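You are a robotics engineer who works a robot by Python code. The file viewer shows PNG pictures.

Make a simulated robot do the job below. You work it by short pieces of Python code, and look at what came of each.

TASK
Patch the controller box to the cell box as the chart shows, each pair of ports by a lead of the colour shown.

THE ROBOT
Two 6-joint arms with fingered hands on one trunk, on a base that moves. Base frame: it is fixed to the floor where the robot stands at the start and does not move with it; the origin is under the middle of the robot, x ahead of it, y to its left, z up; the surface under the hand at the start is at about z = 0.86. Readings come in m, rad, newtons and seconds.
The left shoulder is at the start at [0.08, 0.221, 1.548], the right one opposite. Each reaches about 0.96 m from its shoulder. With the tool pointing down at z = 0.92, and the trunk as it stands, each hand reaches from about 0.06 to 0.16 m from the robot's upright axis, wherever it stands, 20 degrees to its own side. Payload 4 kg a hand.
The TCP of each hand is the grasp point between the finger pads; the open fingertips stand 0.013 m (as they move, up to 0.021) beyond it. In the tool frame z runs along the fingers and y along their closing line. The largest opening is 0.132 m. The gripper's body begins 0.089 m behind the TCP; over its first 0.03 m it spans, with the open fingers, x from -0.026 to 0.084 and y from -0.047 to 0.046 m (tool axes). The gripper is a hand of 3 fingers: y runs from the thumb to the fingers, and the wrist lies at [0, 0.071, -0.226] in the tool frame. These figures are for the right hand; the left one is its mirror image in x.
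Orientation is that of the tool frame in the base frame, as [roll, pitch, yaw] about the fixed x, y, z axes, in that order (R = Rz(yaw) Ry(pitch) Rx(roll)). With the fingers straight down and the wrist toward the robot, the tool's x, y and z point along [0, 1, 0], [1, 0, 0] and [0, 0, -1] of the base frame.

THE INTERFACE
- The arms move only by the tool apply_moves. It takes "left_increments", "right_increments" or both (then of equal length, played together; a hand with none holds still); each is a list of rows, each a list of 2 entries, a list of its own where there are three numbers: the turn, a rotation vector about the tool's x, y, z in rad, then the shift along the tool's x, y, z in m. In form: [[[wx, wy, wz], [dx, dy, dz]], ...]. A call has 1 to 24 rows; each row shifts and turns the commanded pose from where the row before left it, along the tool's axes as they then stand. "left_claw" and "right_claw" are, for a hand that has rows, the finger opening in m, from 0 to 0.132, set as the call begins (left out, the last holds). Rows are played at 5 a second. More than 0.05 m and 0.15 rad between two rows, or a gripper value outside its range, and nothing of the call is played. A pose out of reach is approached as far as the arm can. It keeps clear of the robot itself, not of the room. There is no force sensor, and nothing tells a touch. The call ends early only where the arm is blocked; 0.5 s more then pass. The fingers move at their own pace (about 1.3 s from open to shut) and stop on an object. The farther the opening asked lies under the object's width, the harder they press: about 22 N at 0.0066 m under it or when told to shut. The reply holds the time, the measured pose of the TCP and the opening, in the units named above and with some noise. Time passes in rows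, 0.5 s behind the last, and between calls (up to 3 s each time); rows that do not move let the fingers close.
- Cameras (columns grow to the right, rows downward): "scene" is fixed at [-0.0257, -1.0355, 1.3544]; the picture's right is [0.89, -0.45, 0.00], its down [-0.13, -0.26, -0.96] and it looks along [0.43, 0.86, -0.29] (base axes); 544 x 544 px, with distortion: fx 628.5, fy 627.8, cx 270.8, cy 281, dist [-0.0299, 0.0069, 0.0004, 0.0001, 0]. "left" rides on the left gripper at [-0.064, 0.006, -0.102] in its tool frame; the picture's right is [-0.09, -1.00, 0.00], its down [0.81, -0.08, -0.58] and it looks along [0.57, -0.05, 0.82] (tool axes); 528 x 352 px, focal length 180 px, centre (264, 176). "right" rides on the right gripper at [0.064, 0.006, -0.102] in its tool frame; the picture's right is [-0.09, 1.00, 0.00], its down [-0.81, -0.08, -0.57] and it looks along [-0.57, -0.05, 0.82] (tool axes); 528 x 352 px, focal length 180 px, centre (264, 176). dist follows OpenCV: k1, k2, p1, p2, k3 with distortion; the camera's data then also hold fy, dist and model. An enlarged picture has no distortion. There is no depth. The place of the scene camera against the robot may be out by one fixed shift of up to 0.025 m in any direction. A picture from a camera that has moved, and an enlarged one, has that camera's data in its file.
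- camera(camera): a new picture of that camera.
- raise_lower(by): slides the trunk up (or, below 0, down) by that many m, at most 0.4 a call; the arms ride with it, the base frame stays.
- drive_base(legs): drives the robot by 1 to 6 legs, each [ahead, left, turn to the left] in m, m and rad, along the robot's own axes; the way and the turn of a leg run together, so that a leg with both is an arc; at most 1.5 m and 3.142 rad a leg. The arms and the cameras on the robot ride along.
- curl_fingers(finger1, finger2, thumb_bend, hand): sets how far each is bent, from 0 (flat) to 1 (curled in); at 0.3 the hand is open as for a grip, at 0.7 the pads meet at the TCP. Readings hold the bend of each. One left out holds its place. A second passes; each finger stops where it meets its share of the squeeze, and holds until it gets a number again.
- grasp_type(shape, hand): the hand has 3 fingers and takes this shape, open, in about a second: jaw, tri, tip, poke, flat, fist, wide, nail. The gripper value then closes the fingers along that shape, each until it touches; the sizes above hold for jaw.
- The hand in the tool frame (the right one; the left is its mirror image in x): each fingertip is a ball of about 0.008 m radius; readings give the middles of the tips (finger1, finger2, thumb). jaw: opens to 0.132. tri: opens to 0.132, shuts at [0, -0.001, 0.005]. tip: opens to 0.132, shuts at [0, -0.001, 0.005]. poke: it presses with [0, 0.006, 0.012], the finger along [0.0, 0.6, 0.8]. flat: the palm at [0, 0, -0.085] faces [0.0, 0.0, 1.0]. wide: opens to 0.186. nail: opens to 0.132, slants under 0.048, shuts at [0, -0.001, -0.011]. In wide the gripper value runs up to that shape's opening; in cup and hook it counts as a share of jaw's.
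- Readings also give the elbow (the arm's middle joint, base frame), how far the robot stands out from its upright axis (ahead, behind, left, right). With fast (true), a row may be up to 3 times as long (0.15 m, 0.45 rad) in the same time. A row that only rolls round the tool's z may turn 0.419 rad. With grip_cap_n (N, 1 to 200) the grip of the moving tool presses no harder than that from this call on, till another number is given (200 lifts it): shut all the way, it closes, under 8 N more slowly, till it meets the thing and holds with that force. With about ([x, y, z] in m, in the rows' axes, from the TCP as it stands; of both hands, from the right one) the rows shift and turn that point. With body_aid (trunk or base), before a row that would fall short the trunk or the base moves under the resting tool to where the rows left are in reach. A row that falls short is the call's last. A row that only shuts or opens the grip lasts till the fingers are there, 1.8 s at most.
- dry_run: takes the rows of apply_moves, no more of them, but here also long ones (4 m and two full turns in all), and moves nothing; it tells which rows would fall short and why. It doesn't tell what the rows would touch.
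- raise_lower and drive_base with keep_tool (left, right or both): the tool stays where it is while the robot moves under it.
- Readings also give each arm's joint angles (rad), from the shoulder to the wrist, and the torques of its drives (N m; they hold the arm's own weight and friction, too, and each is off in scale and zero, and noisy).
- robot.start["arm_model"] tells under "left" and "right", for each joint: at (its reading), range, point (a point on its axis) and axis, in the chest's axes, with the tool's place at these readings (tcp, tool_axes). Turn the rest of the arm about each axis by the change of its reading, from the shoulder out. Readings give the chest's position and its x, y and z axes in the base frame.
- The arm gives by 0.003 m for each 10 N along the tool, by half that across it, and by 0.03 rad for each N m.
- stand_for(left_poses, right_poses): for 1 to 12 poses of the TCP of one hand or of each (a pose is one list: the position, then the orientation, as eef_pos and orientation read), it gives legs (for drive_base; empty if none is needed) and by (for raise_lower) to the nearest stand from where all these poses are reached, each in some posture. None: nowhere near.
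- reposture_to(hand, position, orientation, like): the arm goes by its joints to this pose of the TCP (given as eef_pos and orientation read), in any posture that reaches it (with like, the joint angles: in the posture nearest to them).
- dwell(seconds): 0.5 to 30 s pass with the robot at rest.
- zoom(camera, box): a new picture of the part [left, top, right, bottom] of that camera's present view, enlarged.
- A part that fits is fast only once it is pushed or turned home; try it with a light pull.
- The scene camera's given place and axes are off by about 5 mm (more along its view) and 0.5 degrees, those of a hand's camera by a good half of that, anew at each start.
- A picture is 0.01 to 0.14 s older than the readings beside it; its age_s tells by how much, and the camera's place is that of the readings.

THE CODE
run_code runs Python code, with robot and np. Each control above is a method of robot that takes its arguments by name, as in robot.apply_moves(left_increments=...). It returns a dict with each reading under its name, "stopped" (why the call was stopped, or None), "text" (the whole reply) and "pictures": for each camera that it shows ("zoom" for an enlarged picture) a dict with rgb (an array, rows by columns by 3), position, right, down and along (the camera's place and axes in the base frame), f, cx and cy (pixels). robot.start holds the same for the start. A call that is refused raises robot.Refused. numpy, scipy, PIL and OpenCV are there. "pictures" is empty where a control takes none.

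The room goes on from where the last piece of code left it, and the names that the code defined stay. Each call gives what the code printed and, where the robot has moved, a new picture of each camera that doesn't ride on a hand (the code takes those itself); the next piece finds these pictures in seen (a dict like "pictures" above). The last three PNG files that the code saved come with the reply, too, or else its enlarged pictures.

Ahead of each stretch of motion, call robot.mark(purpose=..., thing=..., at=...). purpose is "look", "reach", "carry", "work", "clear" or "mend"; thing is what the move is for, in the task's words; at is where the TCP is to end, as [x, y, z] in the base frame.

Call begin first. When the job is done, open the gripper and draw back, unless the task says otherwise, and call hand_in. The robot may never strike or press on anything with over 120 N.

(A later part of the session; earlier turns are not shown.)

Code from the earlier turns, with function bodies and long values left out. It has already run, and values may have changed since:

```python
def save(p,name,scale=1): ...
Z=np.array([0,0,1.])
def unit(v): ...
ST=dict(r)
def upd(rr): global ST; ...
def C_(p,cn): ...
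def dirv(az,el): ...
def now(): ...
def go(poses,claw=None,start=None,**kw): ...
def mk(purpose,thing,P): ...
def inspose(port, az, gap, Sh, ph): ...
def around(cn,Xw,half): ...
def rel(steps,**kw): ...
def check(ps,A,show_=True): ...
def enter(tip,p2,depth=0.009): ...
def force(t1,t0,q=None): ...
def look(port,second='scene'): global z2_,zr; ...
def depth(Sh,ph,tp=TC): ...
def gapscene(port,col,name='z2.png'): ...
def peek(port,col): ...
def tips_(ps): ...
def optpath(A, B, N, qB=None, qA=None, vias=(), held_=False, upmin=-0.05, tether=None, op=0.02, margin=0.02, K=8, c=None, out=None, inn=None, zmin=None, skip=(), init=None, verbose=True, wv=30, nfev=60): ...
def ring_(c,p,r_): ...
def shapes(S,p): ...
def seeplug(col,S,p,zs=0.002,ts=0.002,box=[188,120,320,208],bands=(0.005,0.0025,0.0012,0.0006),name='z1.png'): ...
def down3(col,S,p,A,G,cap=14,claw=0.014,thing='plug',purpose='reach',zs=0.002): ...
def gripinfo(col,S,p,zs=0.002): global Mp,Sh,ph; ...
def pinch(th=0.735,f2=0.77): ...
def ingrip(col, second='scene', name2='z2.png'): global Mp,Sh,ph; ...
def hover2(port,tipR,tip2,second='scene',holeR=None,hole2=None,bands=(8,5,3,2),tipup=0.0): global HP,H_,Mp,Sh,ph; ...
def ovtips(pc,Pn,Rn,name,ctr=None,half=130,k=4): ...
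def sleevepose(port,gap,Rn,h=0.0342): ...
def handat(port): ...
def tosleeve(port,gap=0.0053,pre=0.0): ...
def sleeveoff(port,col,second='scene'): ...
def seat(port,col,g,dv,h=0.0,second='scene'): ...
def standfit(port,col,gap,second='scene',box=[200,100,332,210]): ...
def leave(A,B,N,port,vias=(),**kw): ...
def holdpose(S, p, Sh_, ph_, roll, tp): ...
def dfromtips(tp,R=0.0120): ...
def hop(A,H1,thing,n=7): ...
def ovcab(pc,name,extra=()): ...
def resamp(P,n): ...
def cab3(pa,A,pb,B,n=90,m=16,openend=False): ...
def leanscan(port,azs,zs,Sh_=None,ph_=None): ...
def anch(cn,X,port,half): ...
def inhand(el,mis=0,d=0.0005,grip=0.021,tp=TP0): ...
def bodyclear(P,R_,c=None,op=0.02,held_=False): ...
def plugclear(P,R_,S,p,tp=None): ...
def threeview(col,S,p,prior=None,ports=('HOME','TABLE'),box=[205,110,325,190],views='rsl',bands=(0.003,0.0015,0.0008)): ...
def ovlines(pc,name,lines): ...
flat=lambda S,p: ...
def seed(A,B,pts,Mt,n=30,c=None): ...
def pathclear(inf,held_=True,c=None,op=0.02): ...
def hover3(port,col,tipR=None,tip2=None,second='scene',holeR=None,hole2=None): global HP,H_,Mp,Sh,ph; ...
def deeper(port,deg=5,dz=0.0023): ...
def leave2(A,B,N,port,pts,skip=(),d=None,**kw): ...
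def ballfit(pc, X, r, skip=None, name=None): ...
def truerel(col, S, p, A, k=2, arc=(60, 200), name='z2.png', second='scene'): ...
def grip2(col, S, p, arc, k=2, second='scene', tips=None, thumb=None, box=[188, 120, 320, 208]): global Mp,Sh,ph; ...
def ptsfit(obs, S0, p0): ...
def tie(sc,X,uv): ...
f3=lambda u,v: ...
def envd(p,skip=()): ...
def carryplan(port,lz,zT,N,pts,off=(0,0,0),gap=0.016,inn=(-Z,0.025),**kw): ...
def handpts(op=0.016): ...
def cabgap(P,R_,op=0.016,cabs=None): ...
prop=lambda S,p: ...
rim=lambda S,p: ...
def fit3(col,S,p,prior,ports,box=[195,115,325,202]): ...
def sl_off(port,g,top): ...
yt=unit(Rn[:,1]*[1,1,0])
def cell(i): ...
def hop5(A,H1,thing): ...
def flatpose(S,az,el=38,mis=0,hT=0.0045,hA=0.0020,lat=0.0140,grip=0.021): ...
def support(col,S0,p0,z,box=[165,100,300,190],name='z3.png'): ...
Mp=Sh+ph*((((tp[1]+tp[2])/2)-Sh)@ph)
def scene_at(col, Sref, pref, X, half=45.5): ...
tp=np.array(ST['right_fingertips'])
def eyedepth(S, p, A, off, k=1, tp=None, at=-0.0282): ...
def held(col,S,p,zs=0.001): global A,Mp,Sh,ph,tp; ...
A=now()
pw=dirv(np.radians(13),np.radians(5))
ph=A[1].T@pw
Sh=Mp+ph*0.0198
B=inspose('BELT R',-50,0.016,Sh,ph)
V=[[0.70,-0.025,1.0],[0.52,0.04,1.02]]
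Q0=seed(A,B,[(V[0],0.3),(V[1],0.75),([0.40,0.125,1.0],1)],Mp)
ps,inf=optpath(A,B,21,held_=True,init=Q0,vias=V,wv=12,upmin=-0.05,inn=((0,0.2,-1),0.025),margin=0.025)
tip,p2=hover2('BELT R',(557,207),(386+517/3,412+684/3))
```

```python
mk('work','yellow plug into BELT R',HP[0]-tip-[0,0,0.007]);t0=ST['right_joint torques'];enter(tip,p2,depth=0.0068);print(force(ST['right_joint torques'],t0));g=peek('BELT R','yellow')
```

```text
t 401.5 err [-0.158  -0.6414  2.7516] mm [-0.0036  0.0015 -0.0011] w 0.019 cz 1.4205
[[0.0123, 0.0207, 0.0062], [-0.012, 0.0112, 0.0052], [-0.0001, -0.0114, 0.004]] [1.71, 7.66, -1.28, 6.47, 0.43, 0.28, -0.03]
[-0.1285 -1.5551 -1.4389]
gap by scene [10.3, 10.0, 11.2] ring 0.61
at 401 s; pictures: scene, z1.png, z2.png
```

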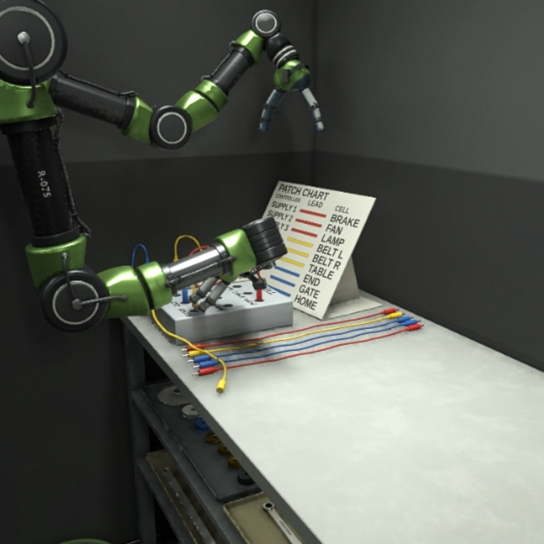

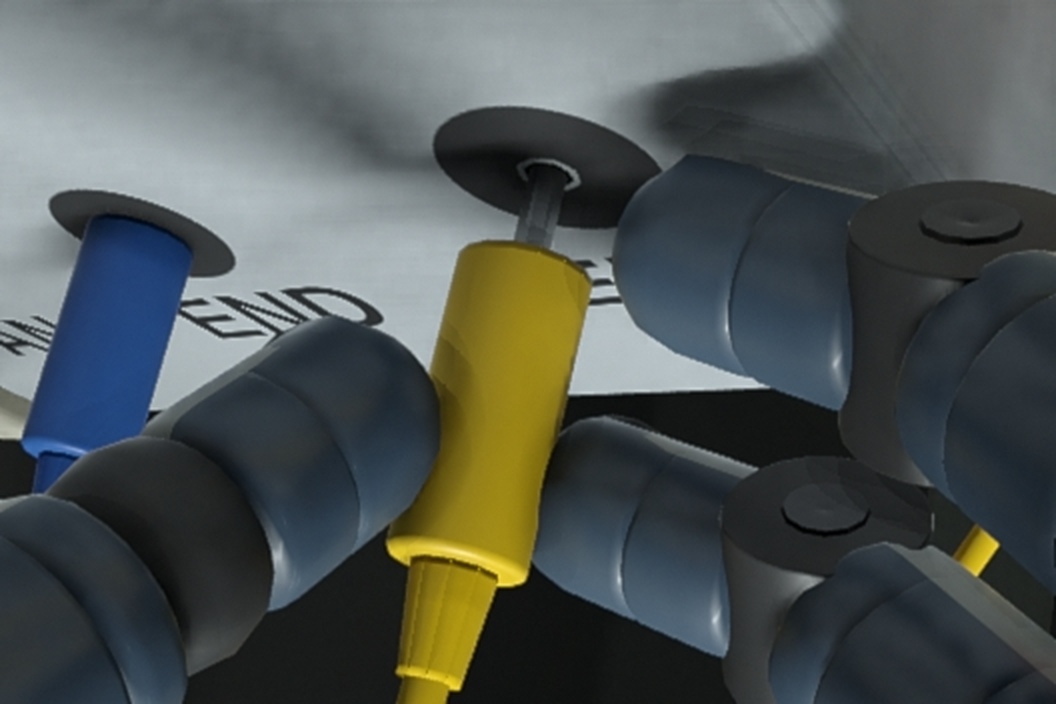

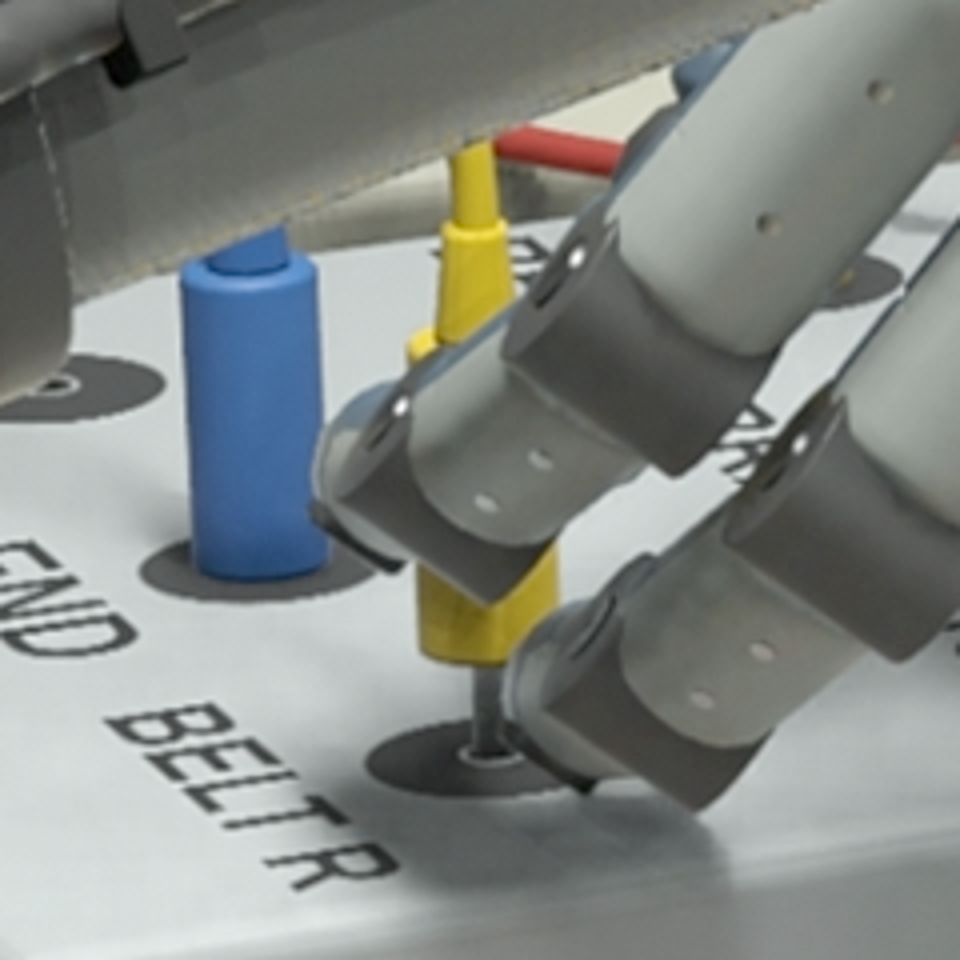

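```python
deeper('BELT R',deg=4,dz=0.005);print(ST['right_fingertips'],force(ST['right_joint torques'],t0));g=peek('BELT R','yellow')
```

```text
t 402.5 err [-0.7987 -1.488   1.2956] mm [ 0.002  -0.002   0.0005] w 0.0194 cz 1.4213
[[0.0128, 0.0211, 0.004], [-0.0115, 0.0103, 0.0051], [-0.0004, -0.0118, 0.0059]] [ 0.2192  0.2901 -5.3933]
gap by scene [7.0, 6.7, 8.5] ring 0.54
at 402 s; pictures: scene, z1.png, z2.png
```

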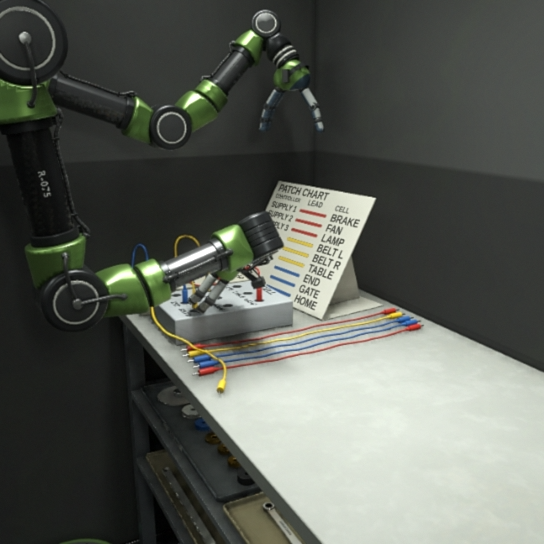

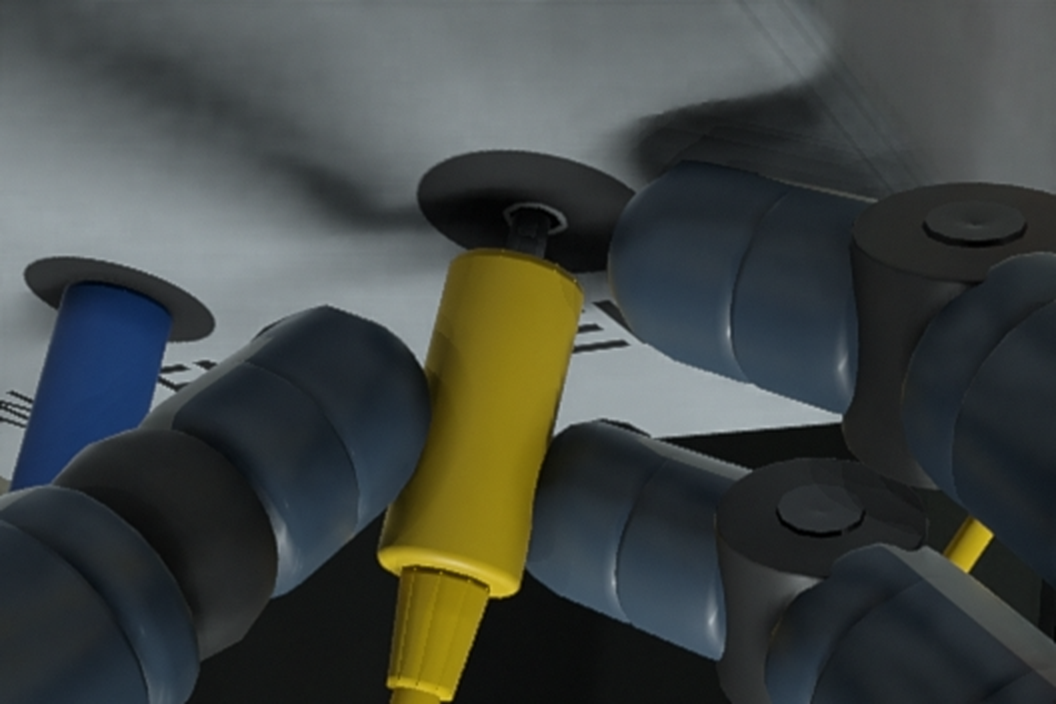

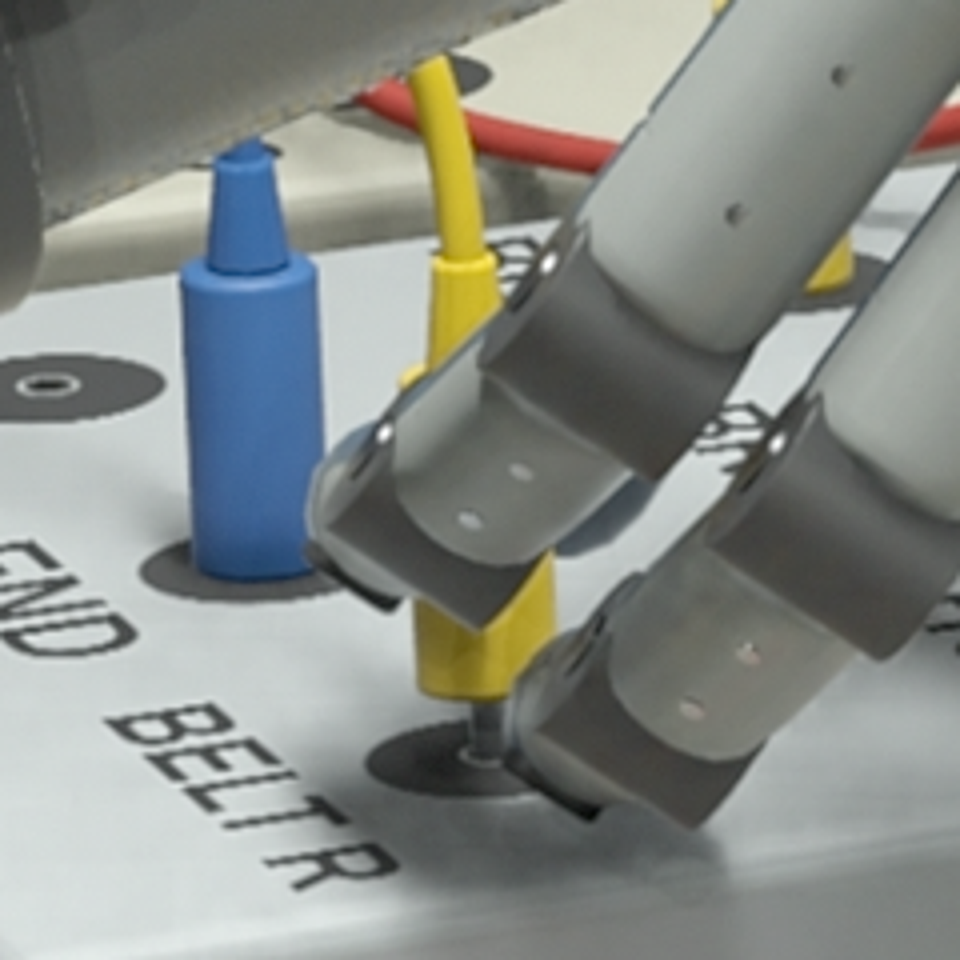

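```python
tosleeve('BELT R',gap=0.0085)
```

```text
shift [ 0.338   0.7616 16.5253] turn 8.6
t 404.8 err [-0.742   0.25   -0.8638] mm [-0.0049  0.0044  0.0009] w 0.0266 cz 1.421
at 405 s; pictures: scene, 1710_zoom.png, 1711_zoom.png
```

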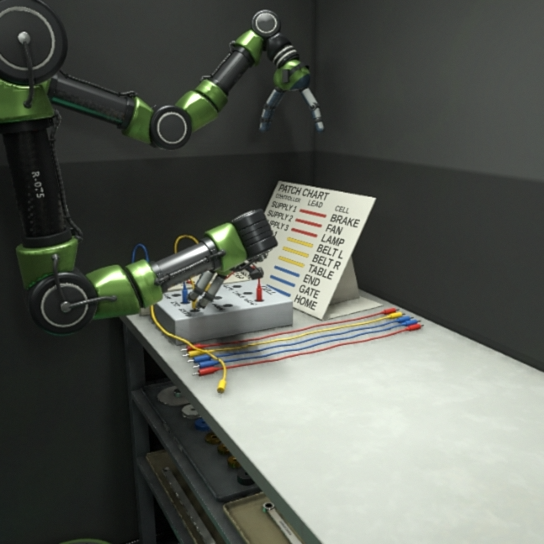

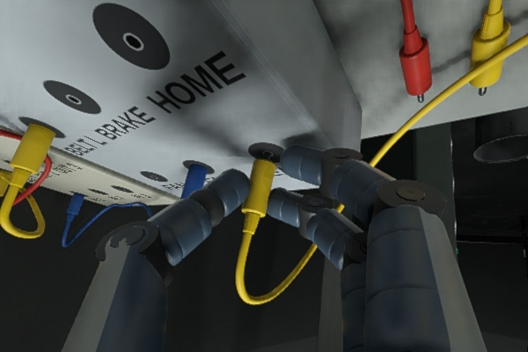

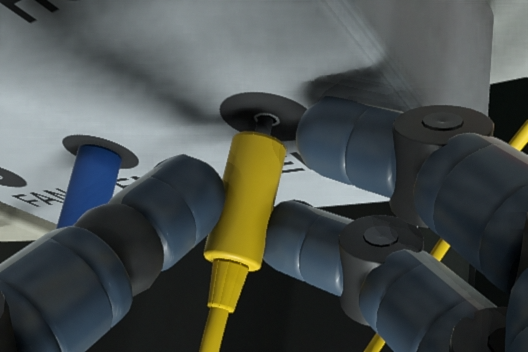

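```python
gp,top,Mo,_=standfit('BELT R','yellow',0.006);g,dv=sleeveoff('BELT R','yellow');dv,u,n=sl_off('BELT R',g,top*0.7)
```

```text
gap 5.6 sleeve off axis: along 0.2 across 4.7 pinch off axis: along -1.4 across 3.0 over rim 5.3 n [-0.56  0.83  0.  ]
gap by scene [6.8, 6.4, 6.6] ring 0.96
left over: along pinch 1.1 across -1.1 up 0.3 [[0.0119, 0.0262, 0.0055], [-0.0129, 0.0209, 0.0053], [0.0002, -0.0213, 0.0044]]
to go: along 1.3 across 2.2 up 0.3
at 405 s; pictures: z3.png, z2.png, z1.png
```

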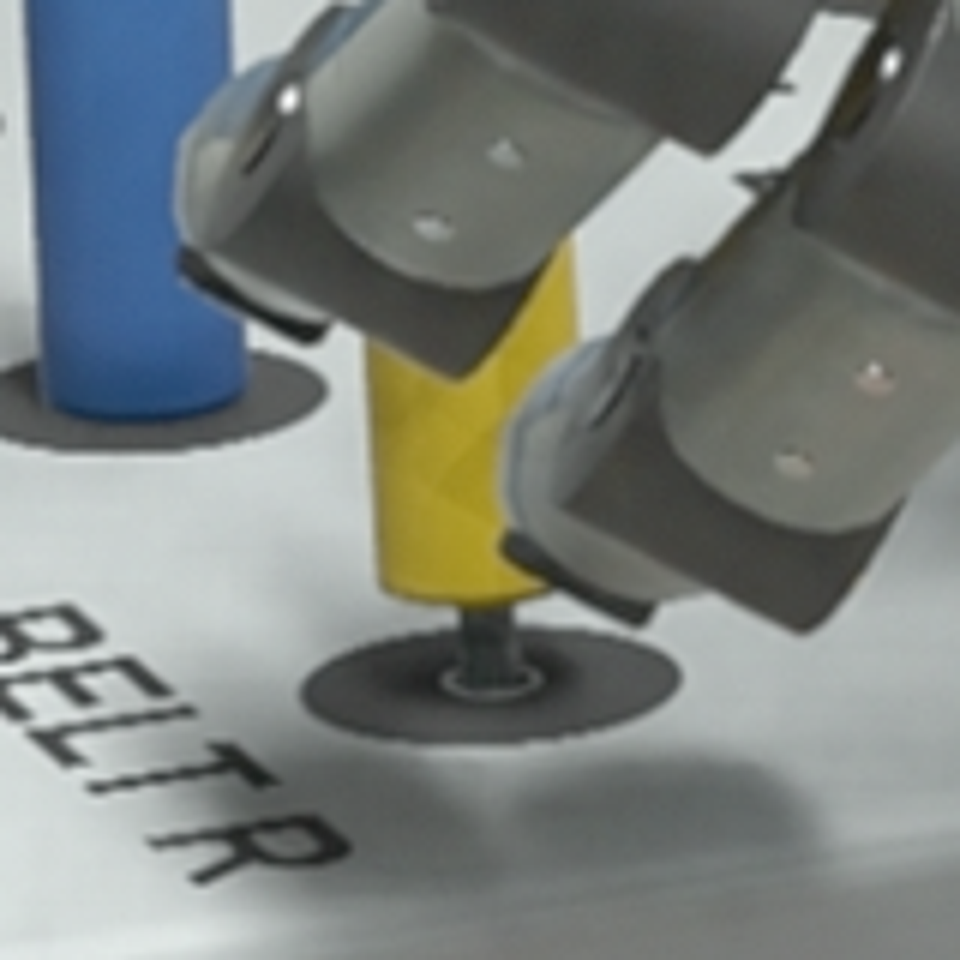

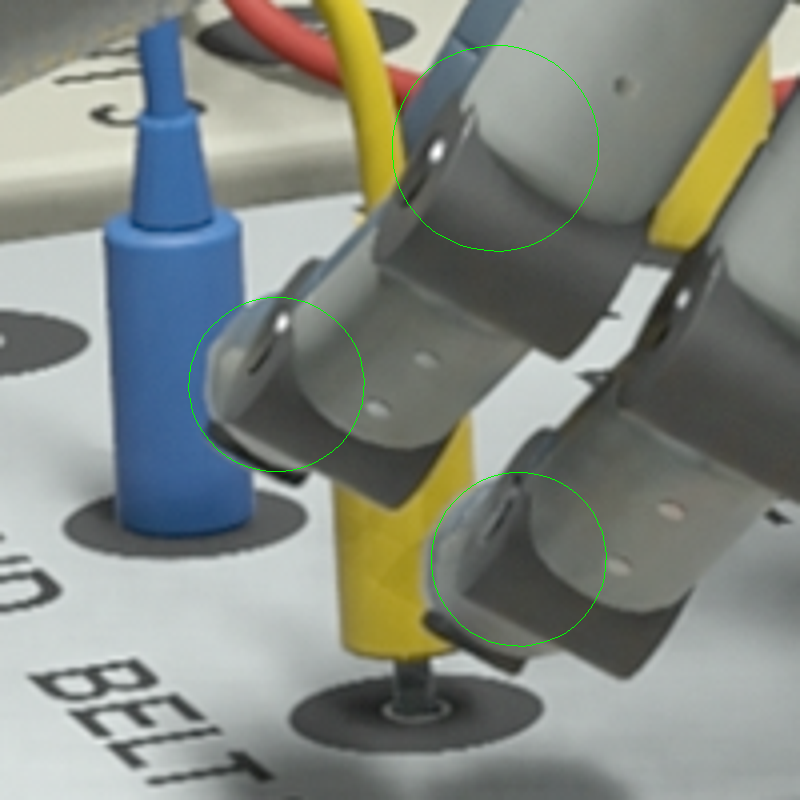

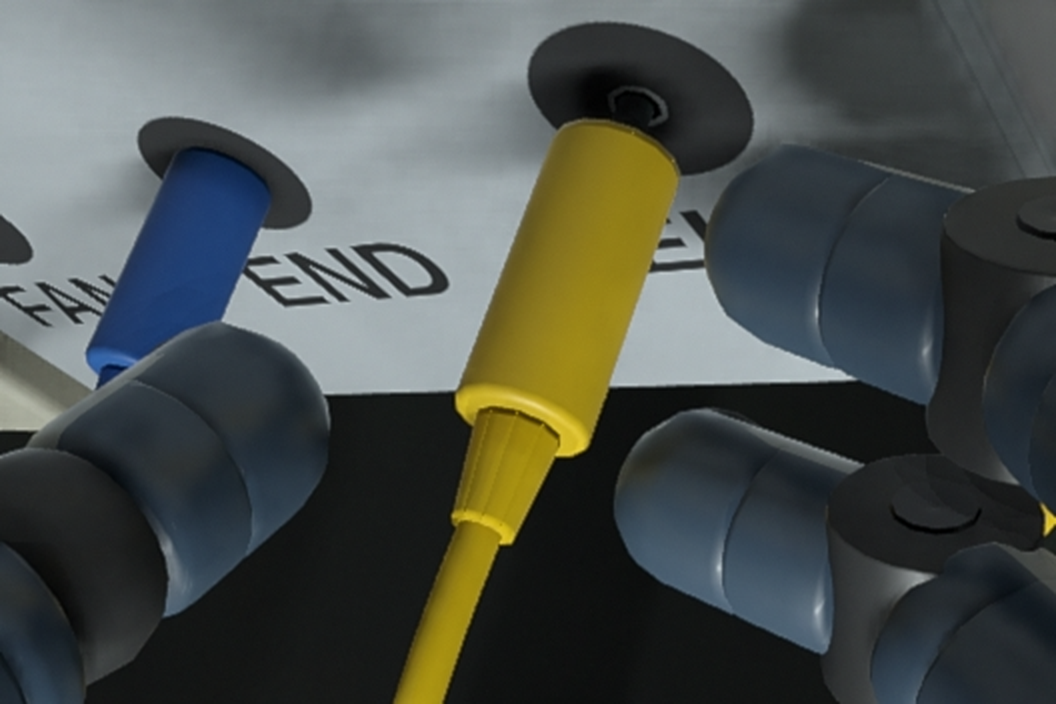

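```python
def grip_sleeve(port,g,up=0.0015,bias=0.0005,top=np.zeros(3),f2=0.705,th=0.745):
    global t0,u,n,yt,dvs
    dv,u,n=sl_off(port,g+up,top);yt=unit(now()[1][:,1]*[1,1,0]);w=dv+yt*bias
    if np.linalg.norm(w[:2])>0.0011 or abs(w[2])>0.0016: rel([w]);dv,u,n=sl_off(port,g+up,top)
    dvs=dv-Z*up;t0=ST['right_joint torques']
    r=upd(robot.curl_fingers(finger1=0.635,finger2=f2,thumb_bend=th,hand='right'));tp=np.array(r['right_fingertips']);print(tp.tolist(),r['right_bend'],'tip distance %.1f'%(np.linalg.norm(tp[1]-tp[2])*1e3),force(r['right_joint torques'],t0))
mk('work','press yellow plug home in BELT R',now()[0]-[0,0,0.007]);grip_sleeve('BELT R',g)
```

```text
to go: along 1.1 across -1.1 up 1.8
t 405.6 None moved [ 0.1946 -3.4132  2.084 ] asked [-0.581  -1.9343  1.7645] [[0.0122, 0.0208, 0.0048], [-0.0129, 0.0209, 0.0053], [0.0002, -0.0213, 0.0044]] [0.62, 0.63, 0.63] [1.59, 6.89, -1.12, 7.61, 0.82, 0.31, 0.19]
to go: along -0.3 across 0.5 up -0.3
[[0.0126, 0.0186, 0.0047], [-0.0119, 0.0089, 0.0058], [-0.0001, -0.0017, 0.0021]] [0.63, 0.69, 0.72] tip distance 16.3 [ 0.722  -0.1386 -2.9307]
at 407 s; pictures: scene, 1733_zoom.png, 1734_zoom.png, 1735_zoom.png
```

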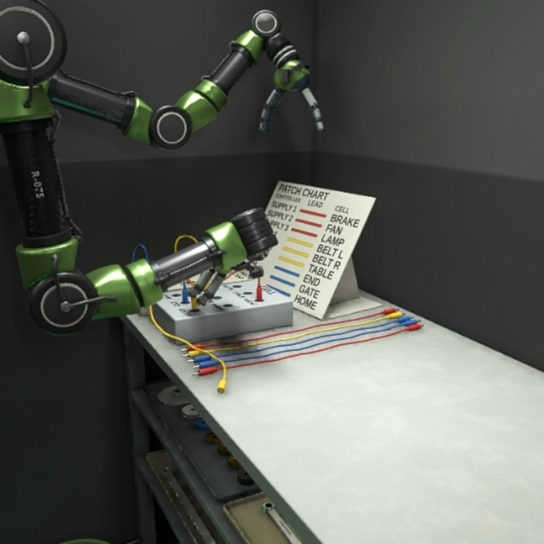

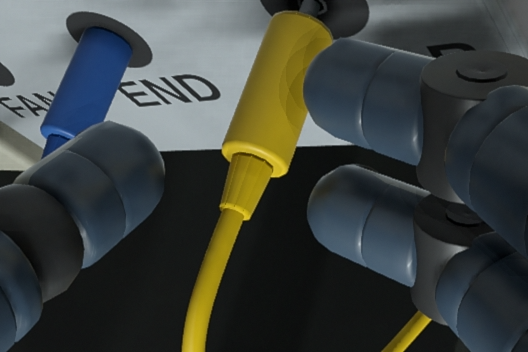

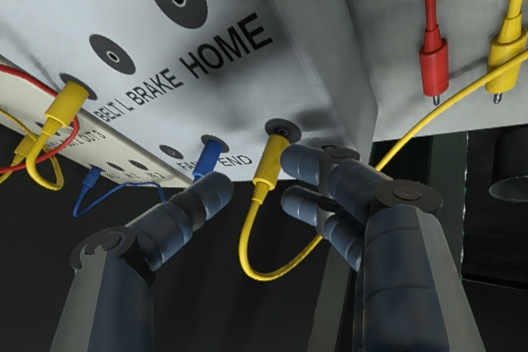

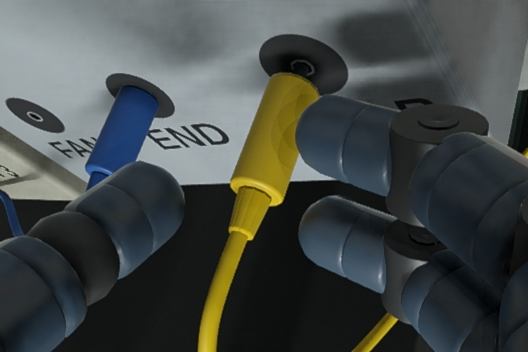

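```python
g=peek('BELT R','yellow');dv,u,n=sl_off('BELT R',g,np.zeros(3))
```

```text
gap by scene [5.8, 5.3, 6.1] ring 1.0
to go: along -0.7 across 0.2 up -3.9
at 407 s; pictures: z1.png, z2.png
```

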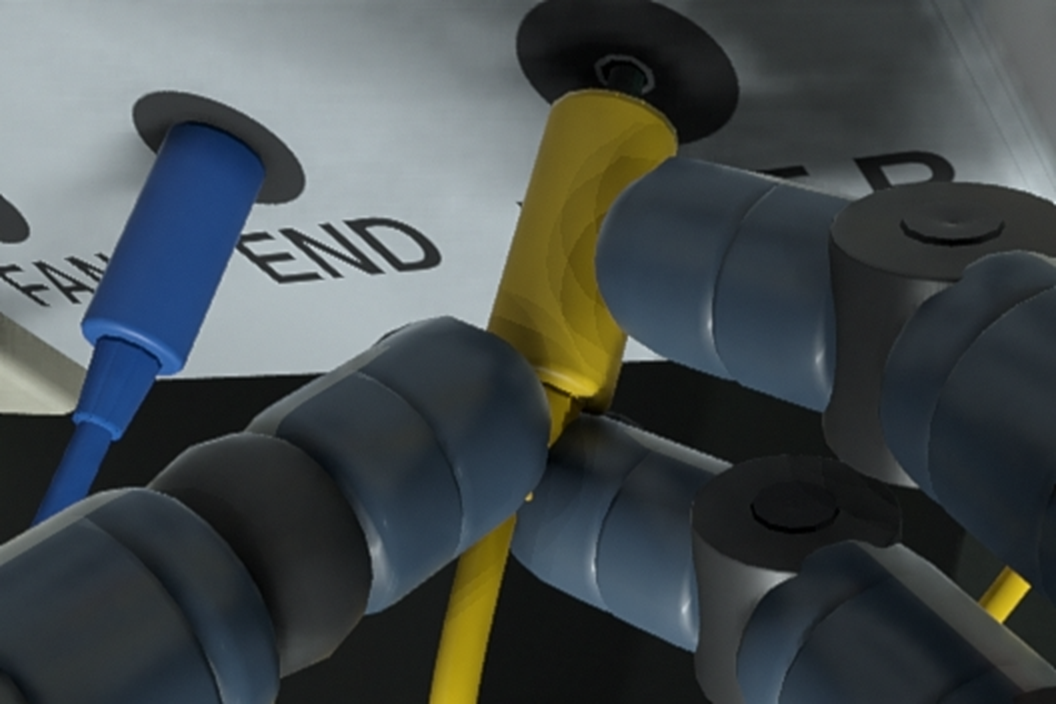

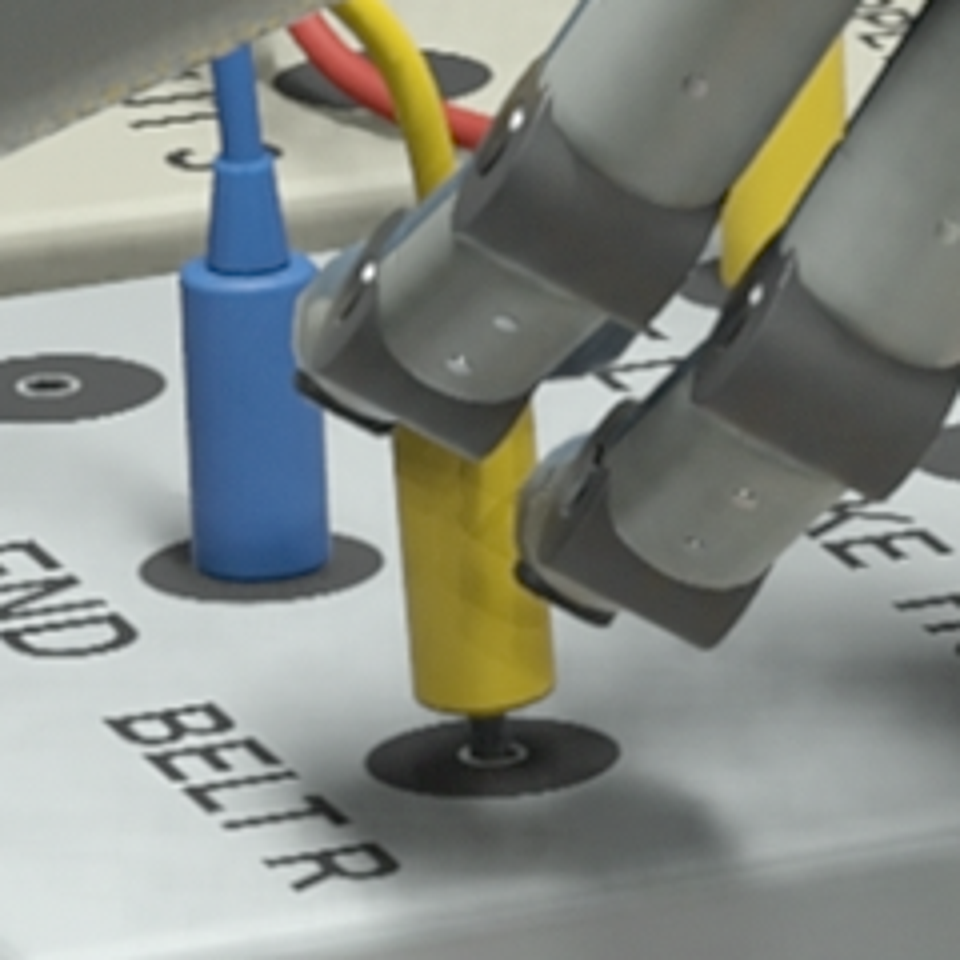

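```python
rel([n*0.0006-Z*0.004,-Z*0.004,-Z*0.004,-Z*0.0035]);print('force',force(ST['right_joint torques'],t0));g=peek('BELT R','yellow')
```

```text
t 408.7 None moved [ 0.495  -1.0287 -7.8763] asked [ -0.3361   0.497  -15.5   ] [[0.0126, 0.0186, 0.0047], [-0.0116, 0.0072, 0.0056], [-0.0002, -0.0064, 0.0028]] [0.63, 0.7, 0.72] [1.82, 2.35, -1.24, 1.29, -2.92, 0.43, -1.36]
force [  3.6869   1.1282 -21.6544]
gap by scene [-0.6, -0.3, -0.3] ring 0.81
at 409 s; pictures: scene, z1.png, z2.png
```

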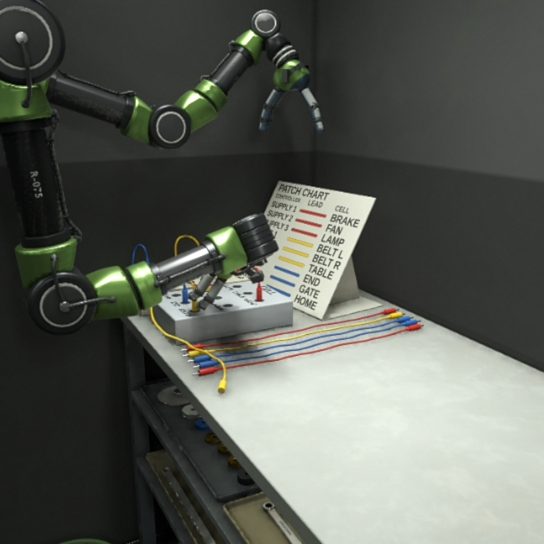

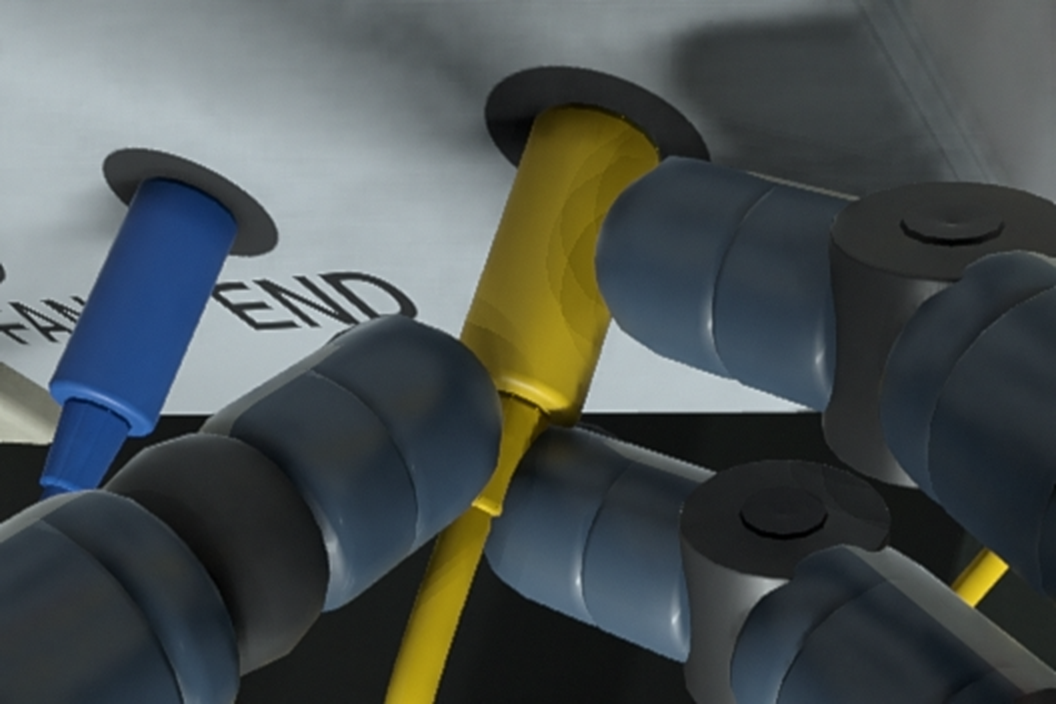

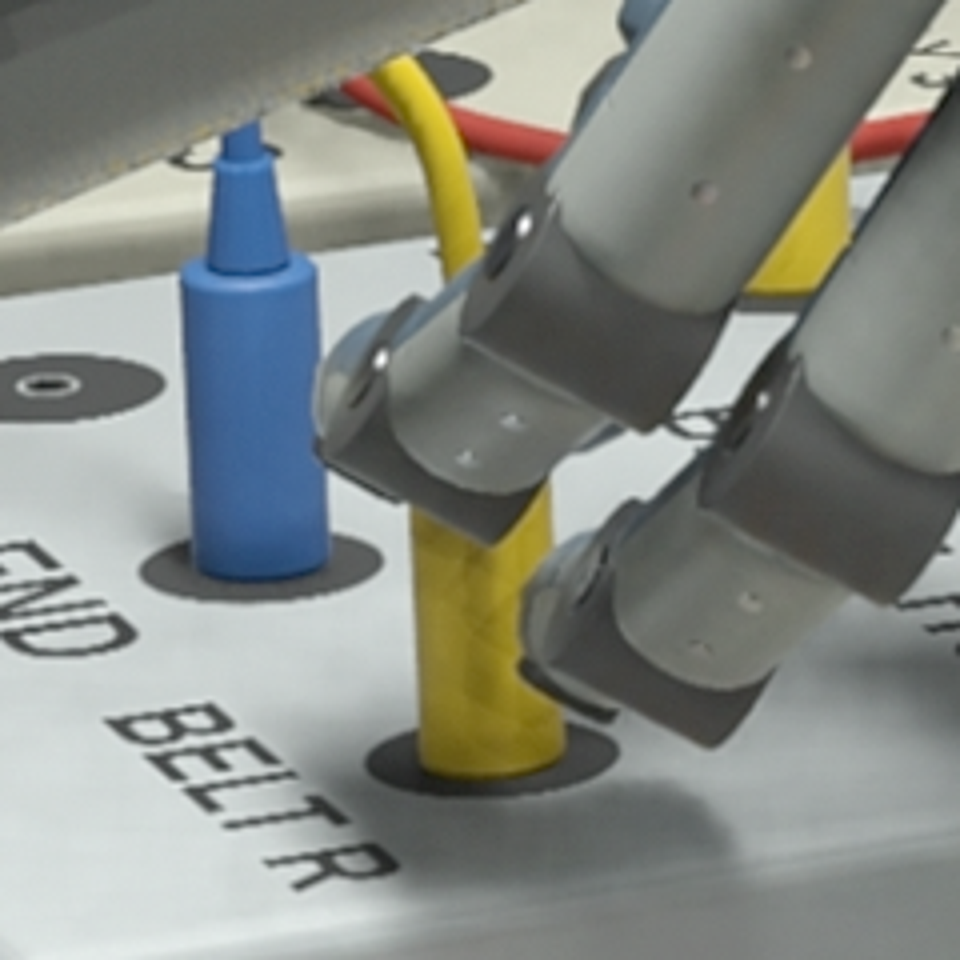

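```python
mk('work','light pull on yellow plug in BELT R',now()[0]+[0,0,0.003]);rel([Z*0.004,Z*0.004,Z*0.0035]);print('force',force(ST['right_joint torques'],t0));g=gapscene('BELT R','yellow','z3.png')
zn=around('scene',np.array([0.36,-0.07,0.865]),45.5);pn=C_(zn,'scene');save(zn,'z1.png',2)
zl=around('left',np.array([0.36,0.0,0.87]),70);save(zl,'z2.png',2)
```

```text
t 410.1 None moved [-0.9022  2.0544  2.2557] asked [ 0.   0.  11.5] [[0.0126, 0.0186, 0.0047], [-0.0121, 0.0076, 0.0039], [0.0001, -0.015, 0.0039]] [0.63, 0.71, 0.67] [1.41, 7.08, -1.26, 7.68, 0.92, 0.63, 0.12]
force [ 0.986   1.3572 -0.2411]
gap by scene [-0.3, 0.1, 0.1] ring 0.82
at 410 s; pictures: scene, z3.png, z1.png, z2.png
```

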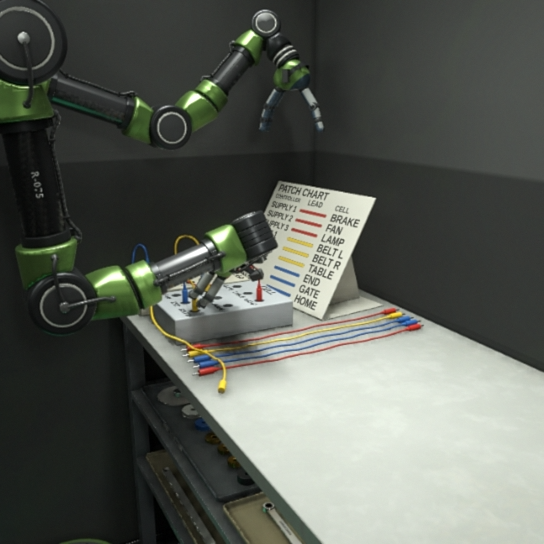

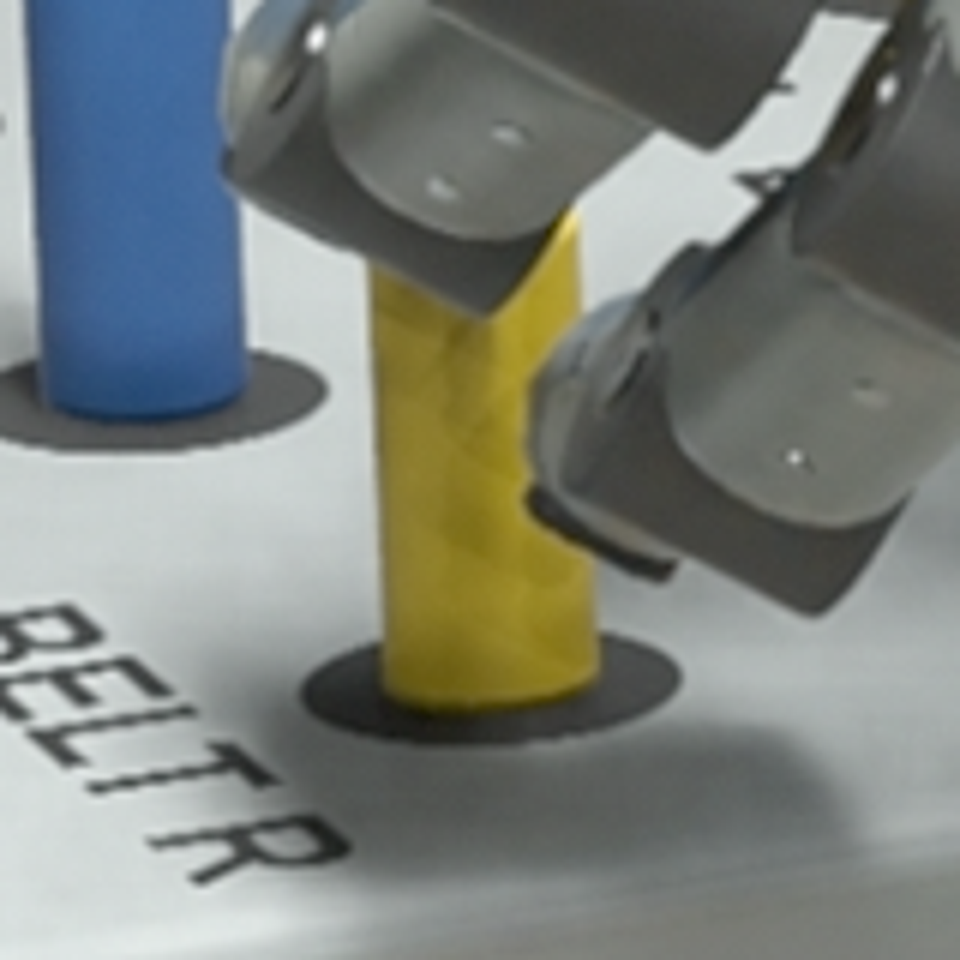

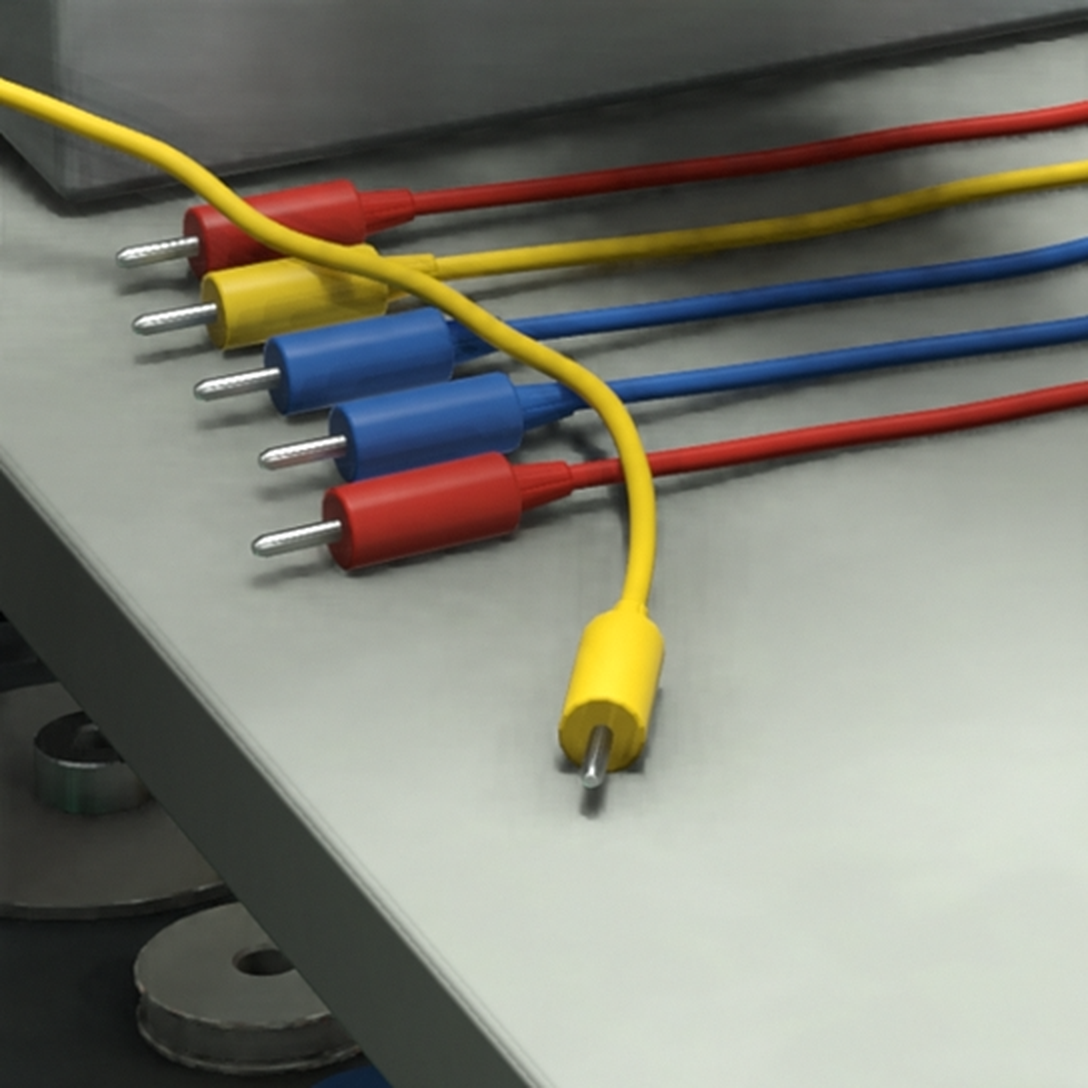

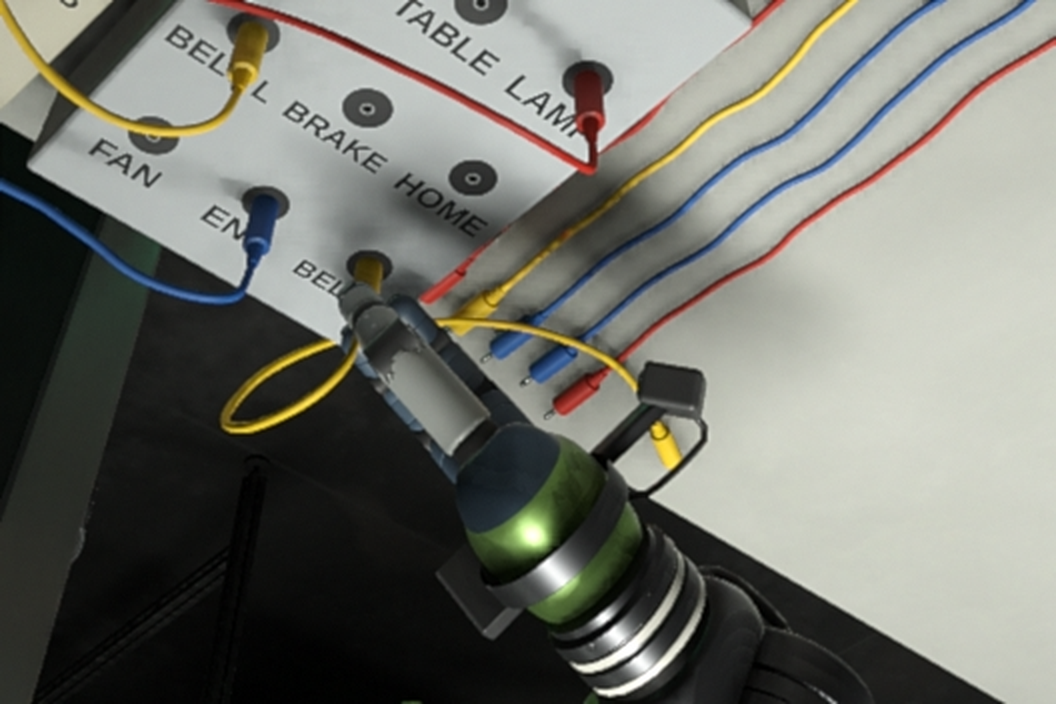

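```python
r=upd(robot.curl_fingers(thumb_bend=0.745,hand='right'));print(r['right_fingertips']);rel([Z*0.002,Z*0.002]);print('force',force(ST['right_joint torques'],t0));g=peek('BELT R','yellow')
```

```text
[[0.0126, 0.0186, 0.0047], [-0.0113, 0.0109, 0.0062], [0.0, -0.0009, -0.0009]]
t 412.2 None moved [-1.5025 -2.1444  4.2282] asked [0. 0. 4.] [[0.0126, 0.0186, 0.0047], [-0.0123, 0.006, 0.0052], [0.0003, -0.0092, 0.0061]] [0.63, 0.71, 0.7] [1.05, 7.43, -1.16, 7.52, 1.2, 0.47, 0.27]
force [0.0026 1.8646 0.6776]
gap by scene [0.1, 0.5, 0.5] ring 0.82
at 412 s; pictures: scene, z1.png, z2.png
```

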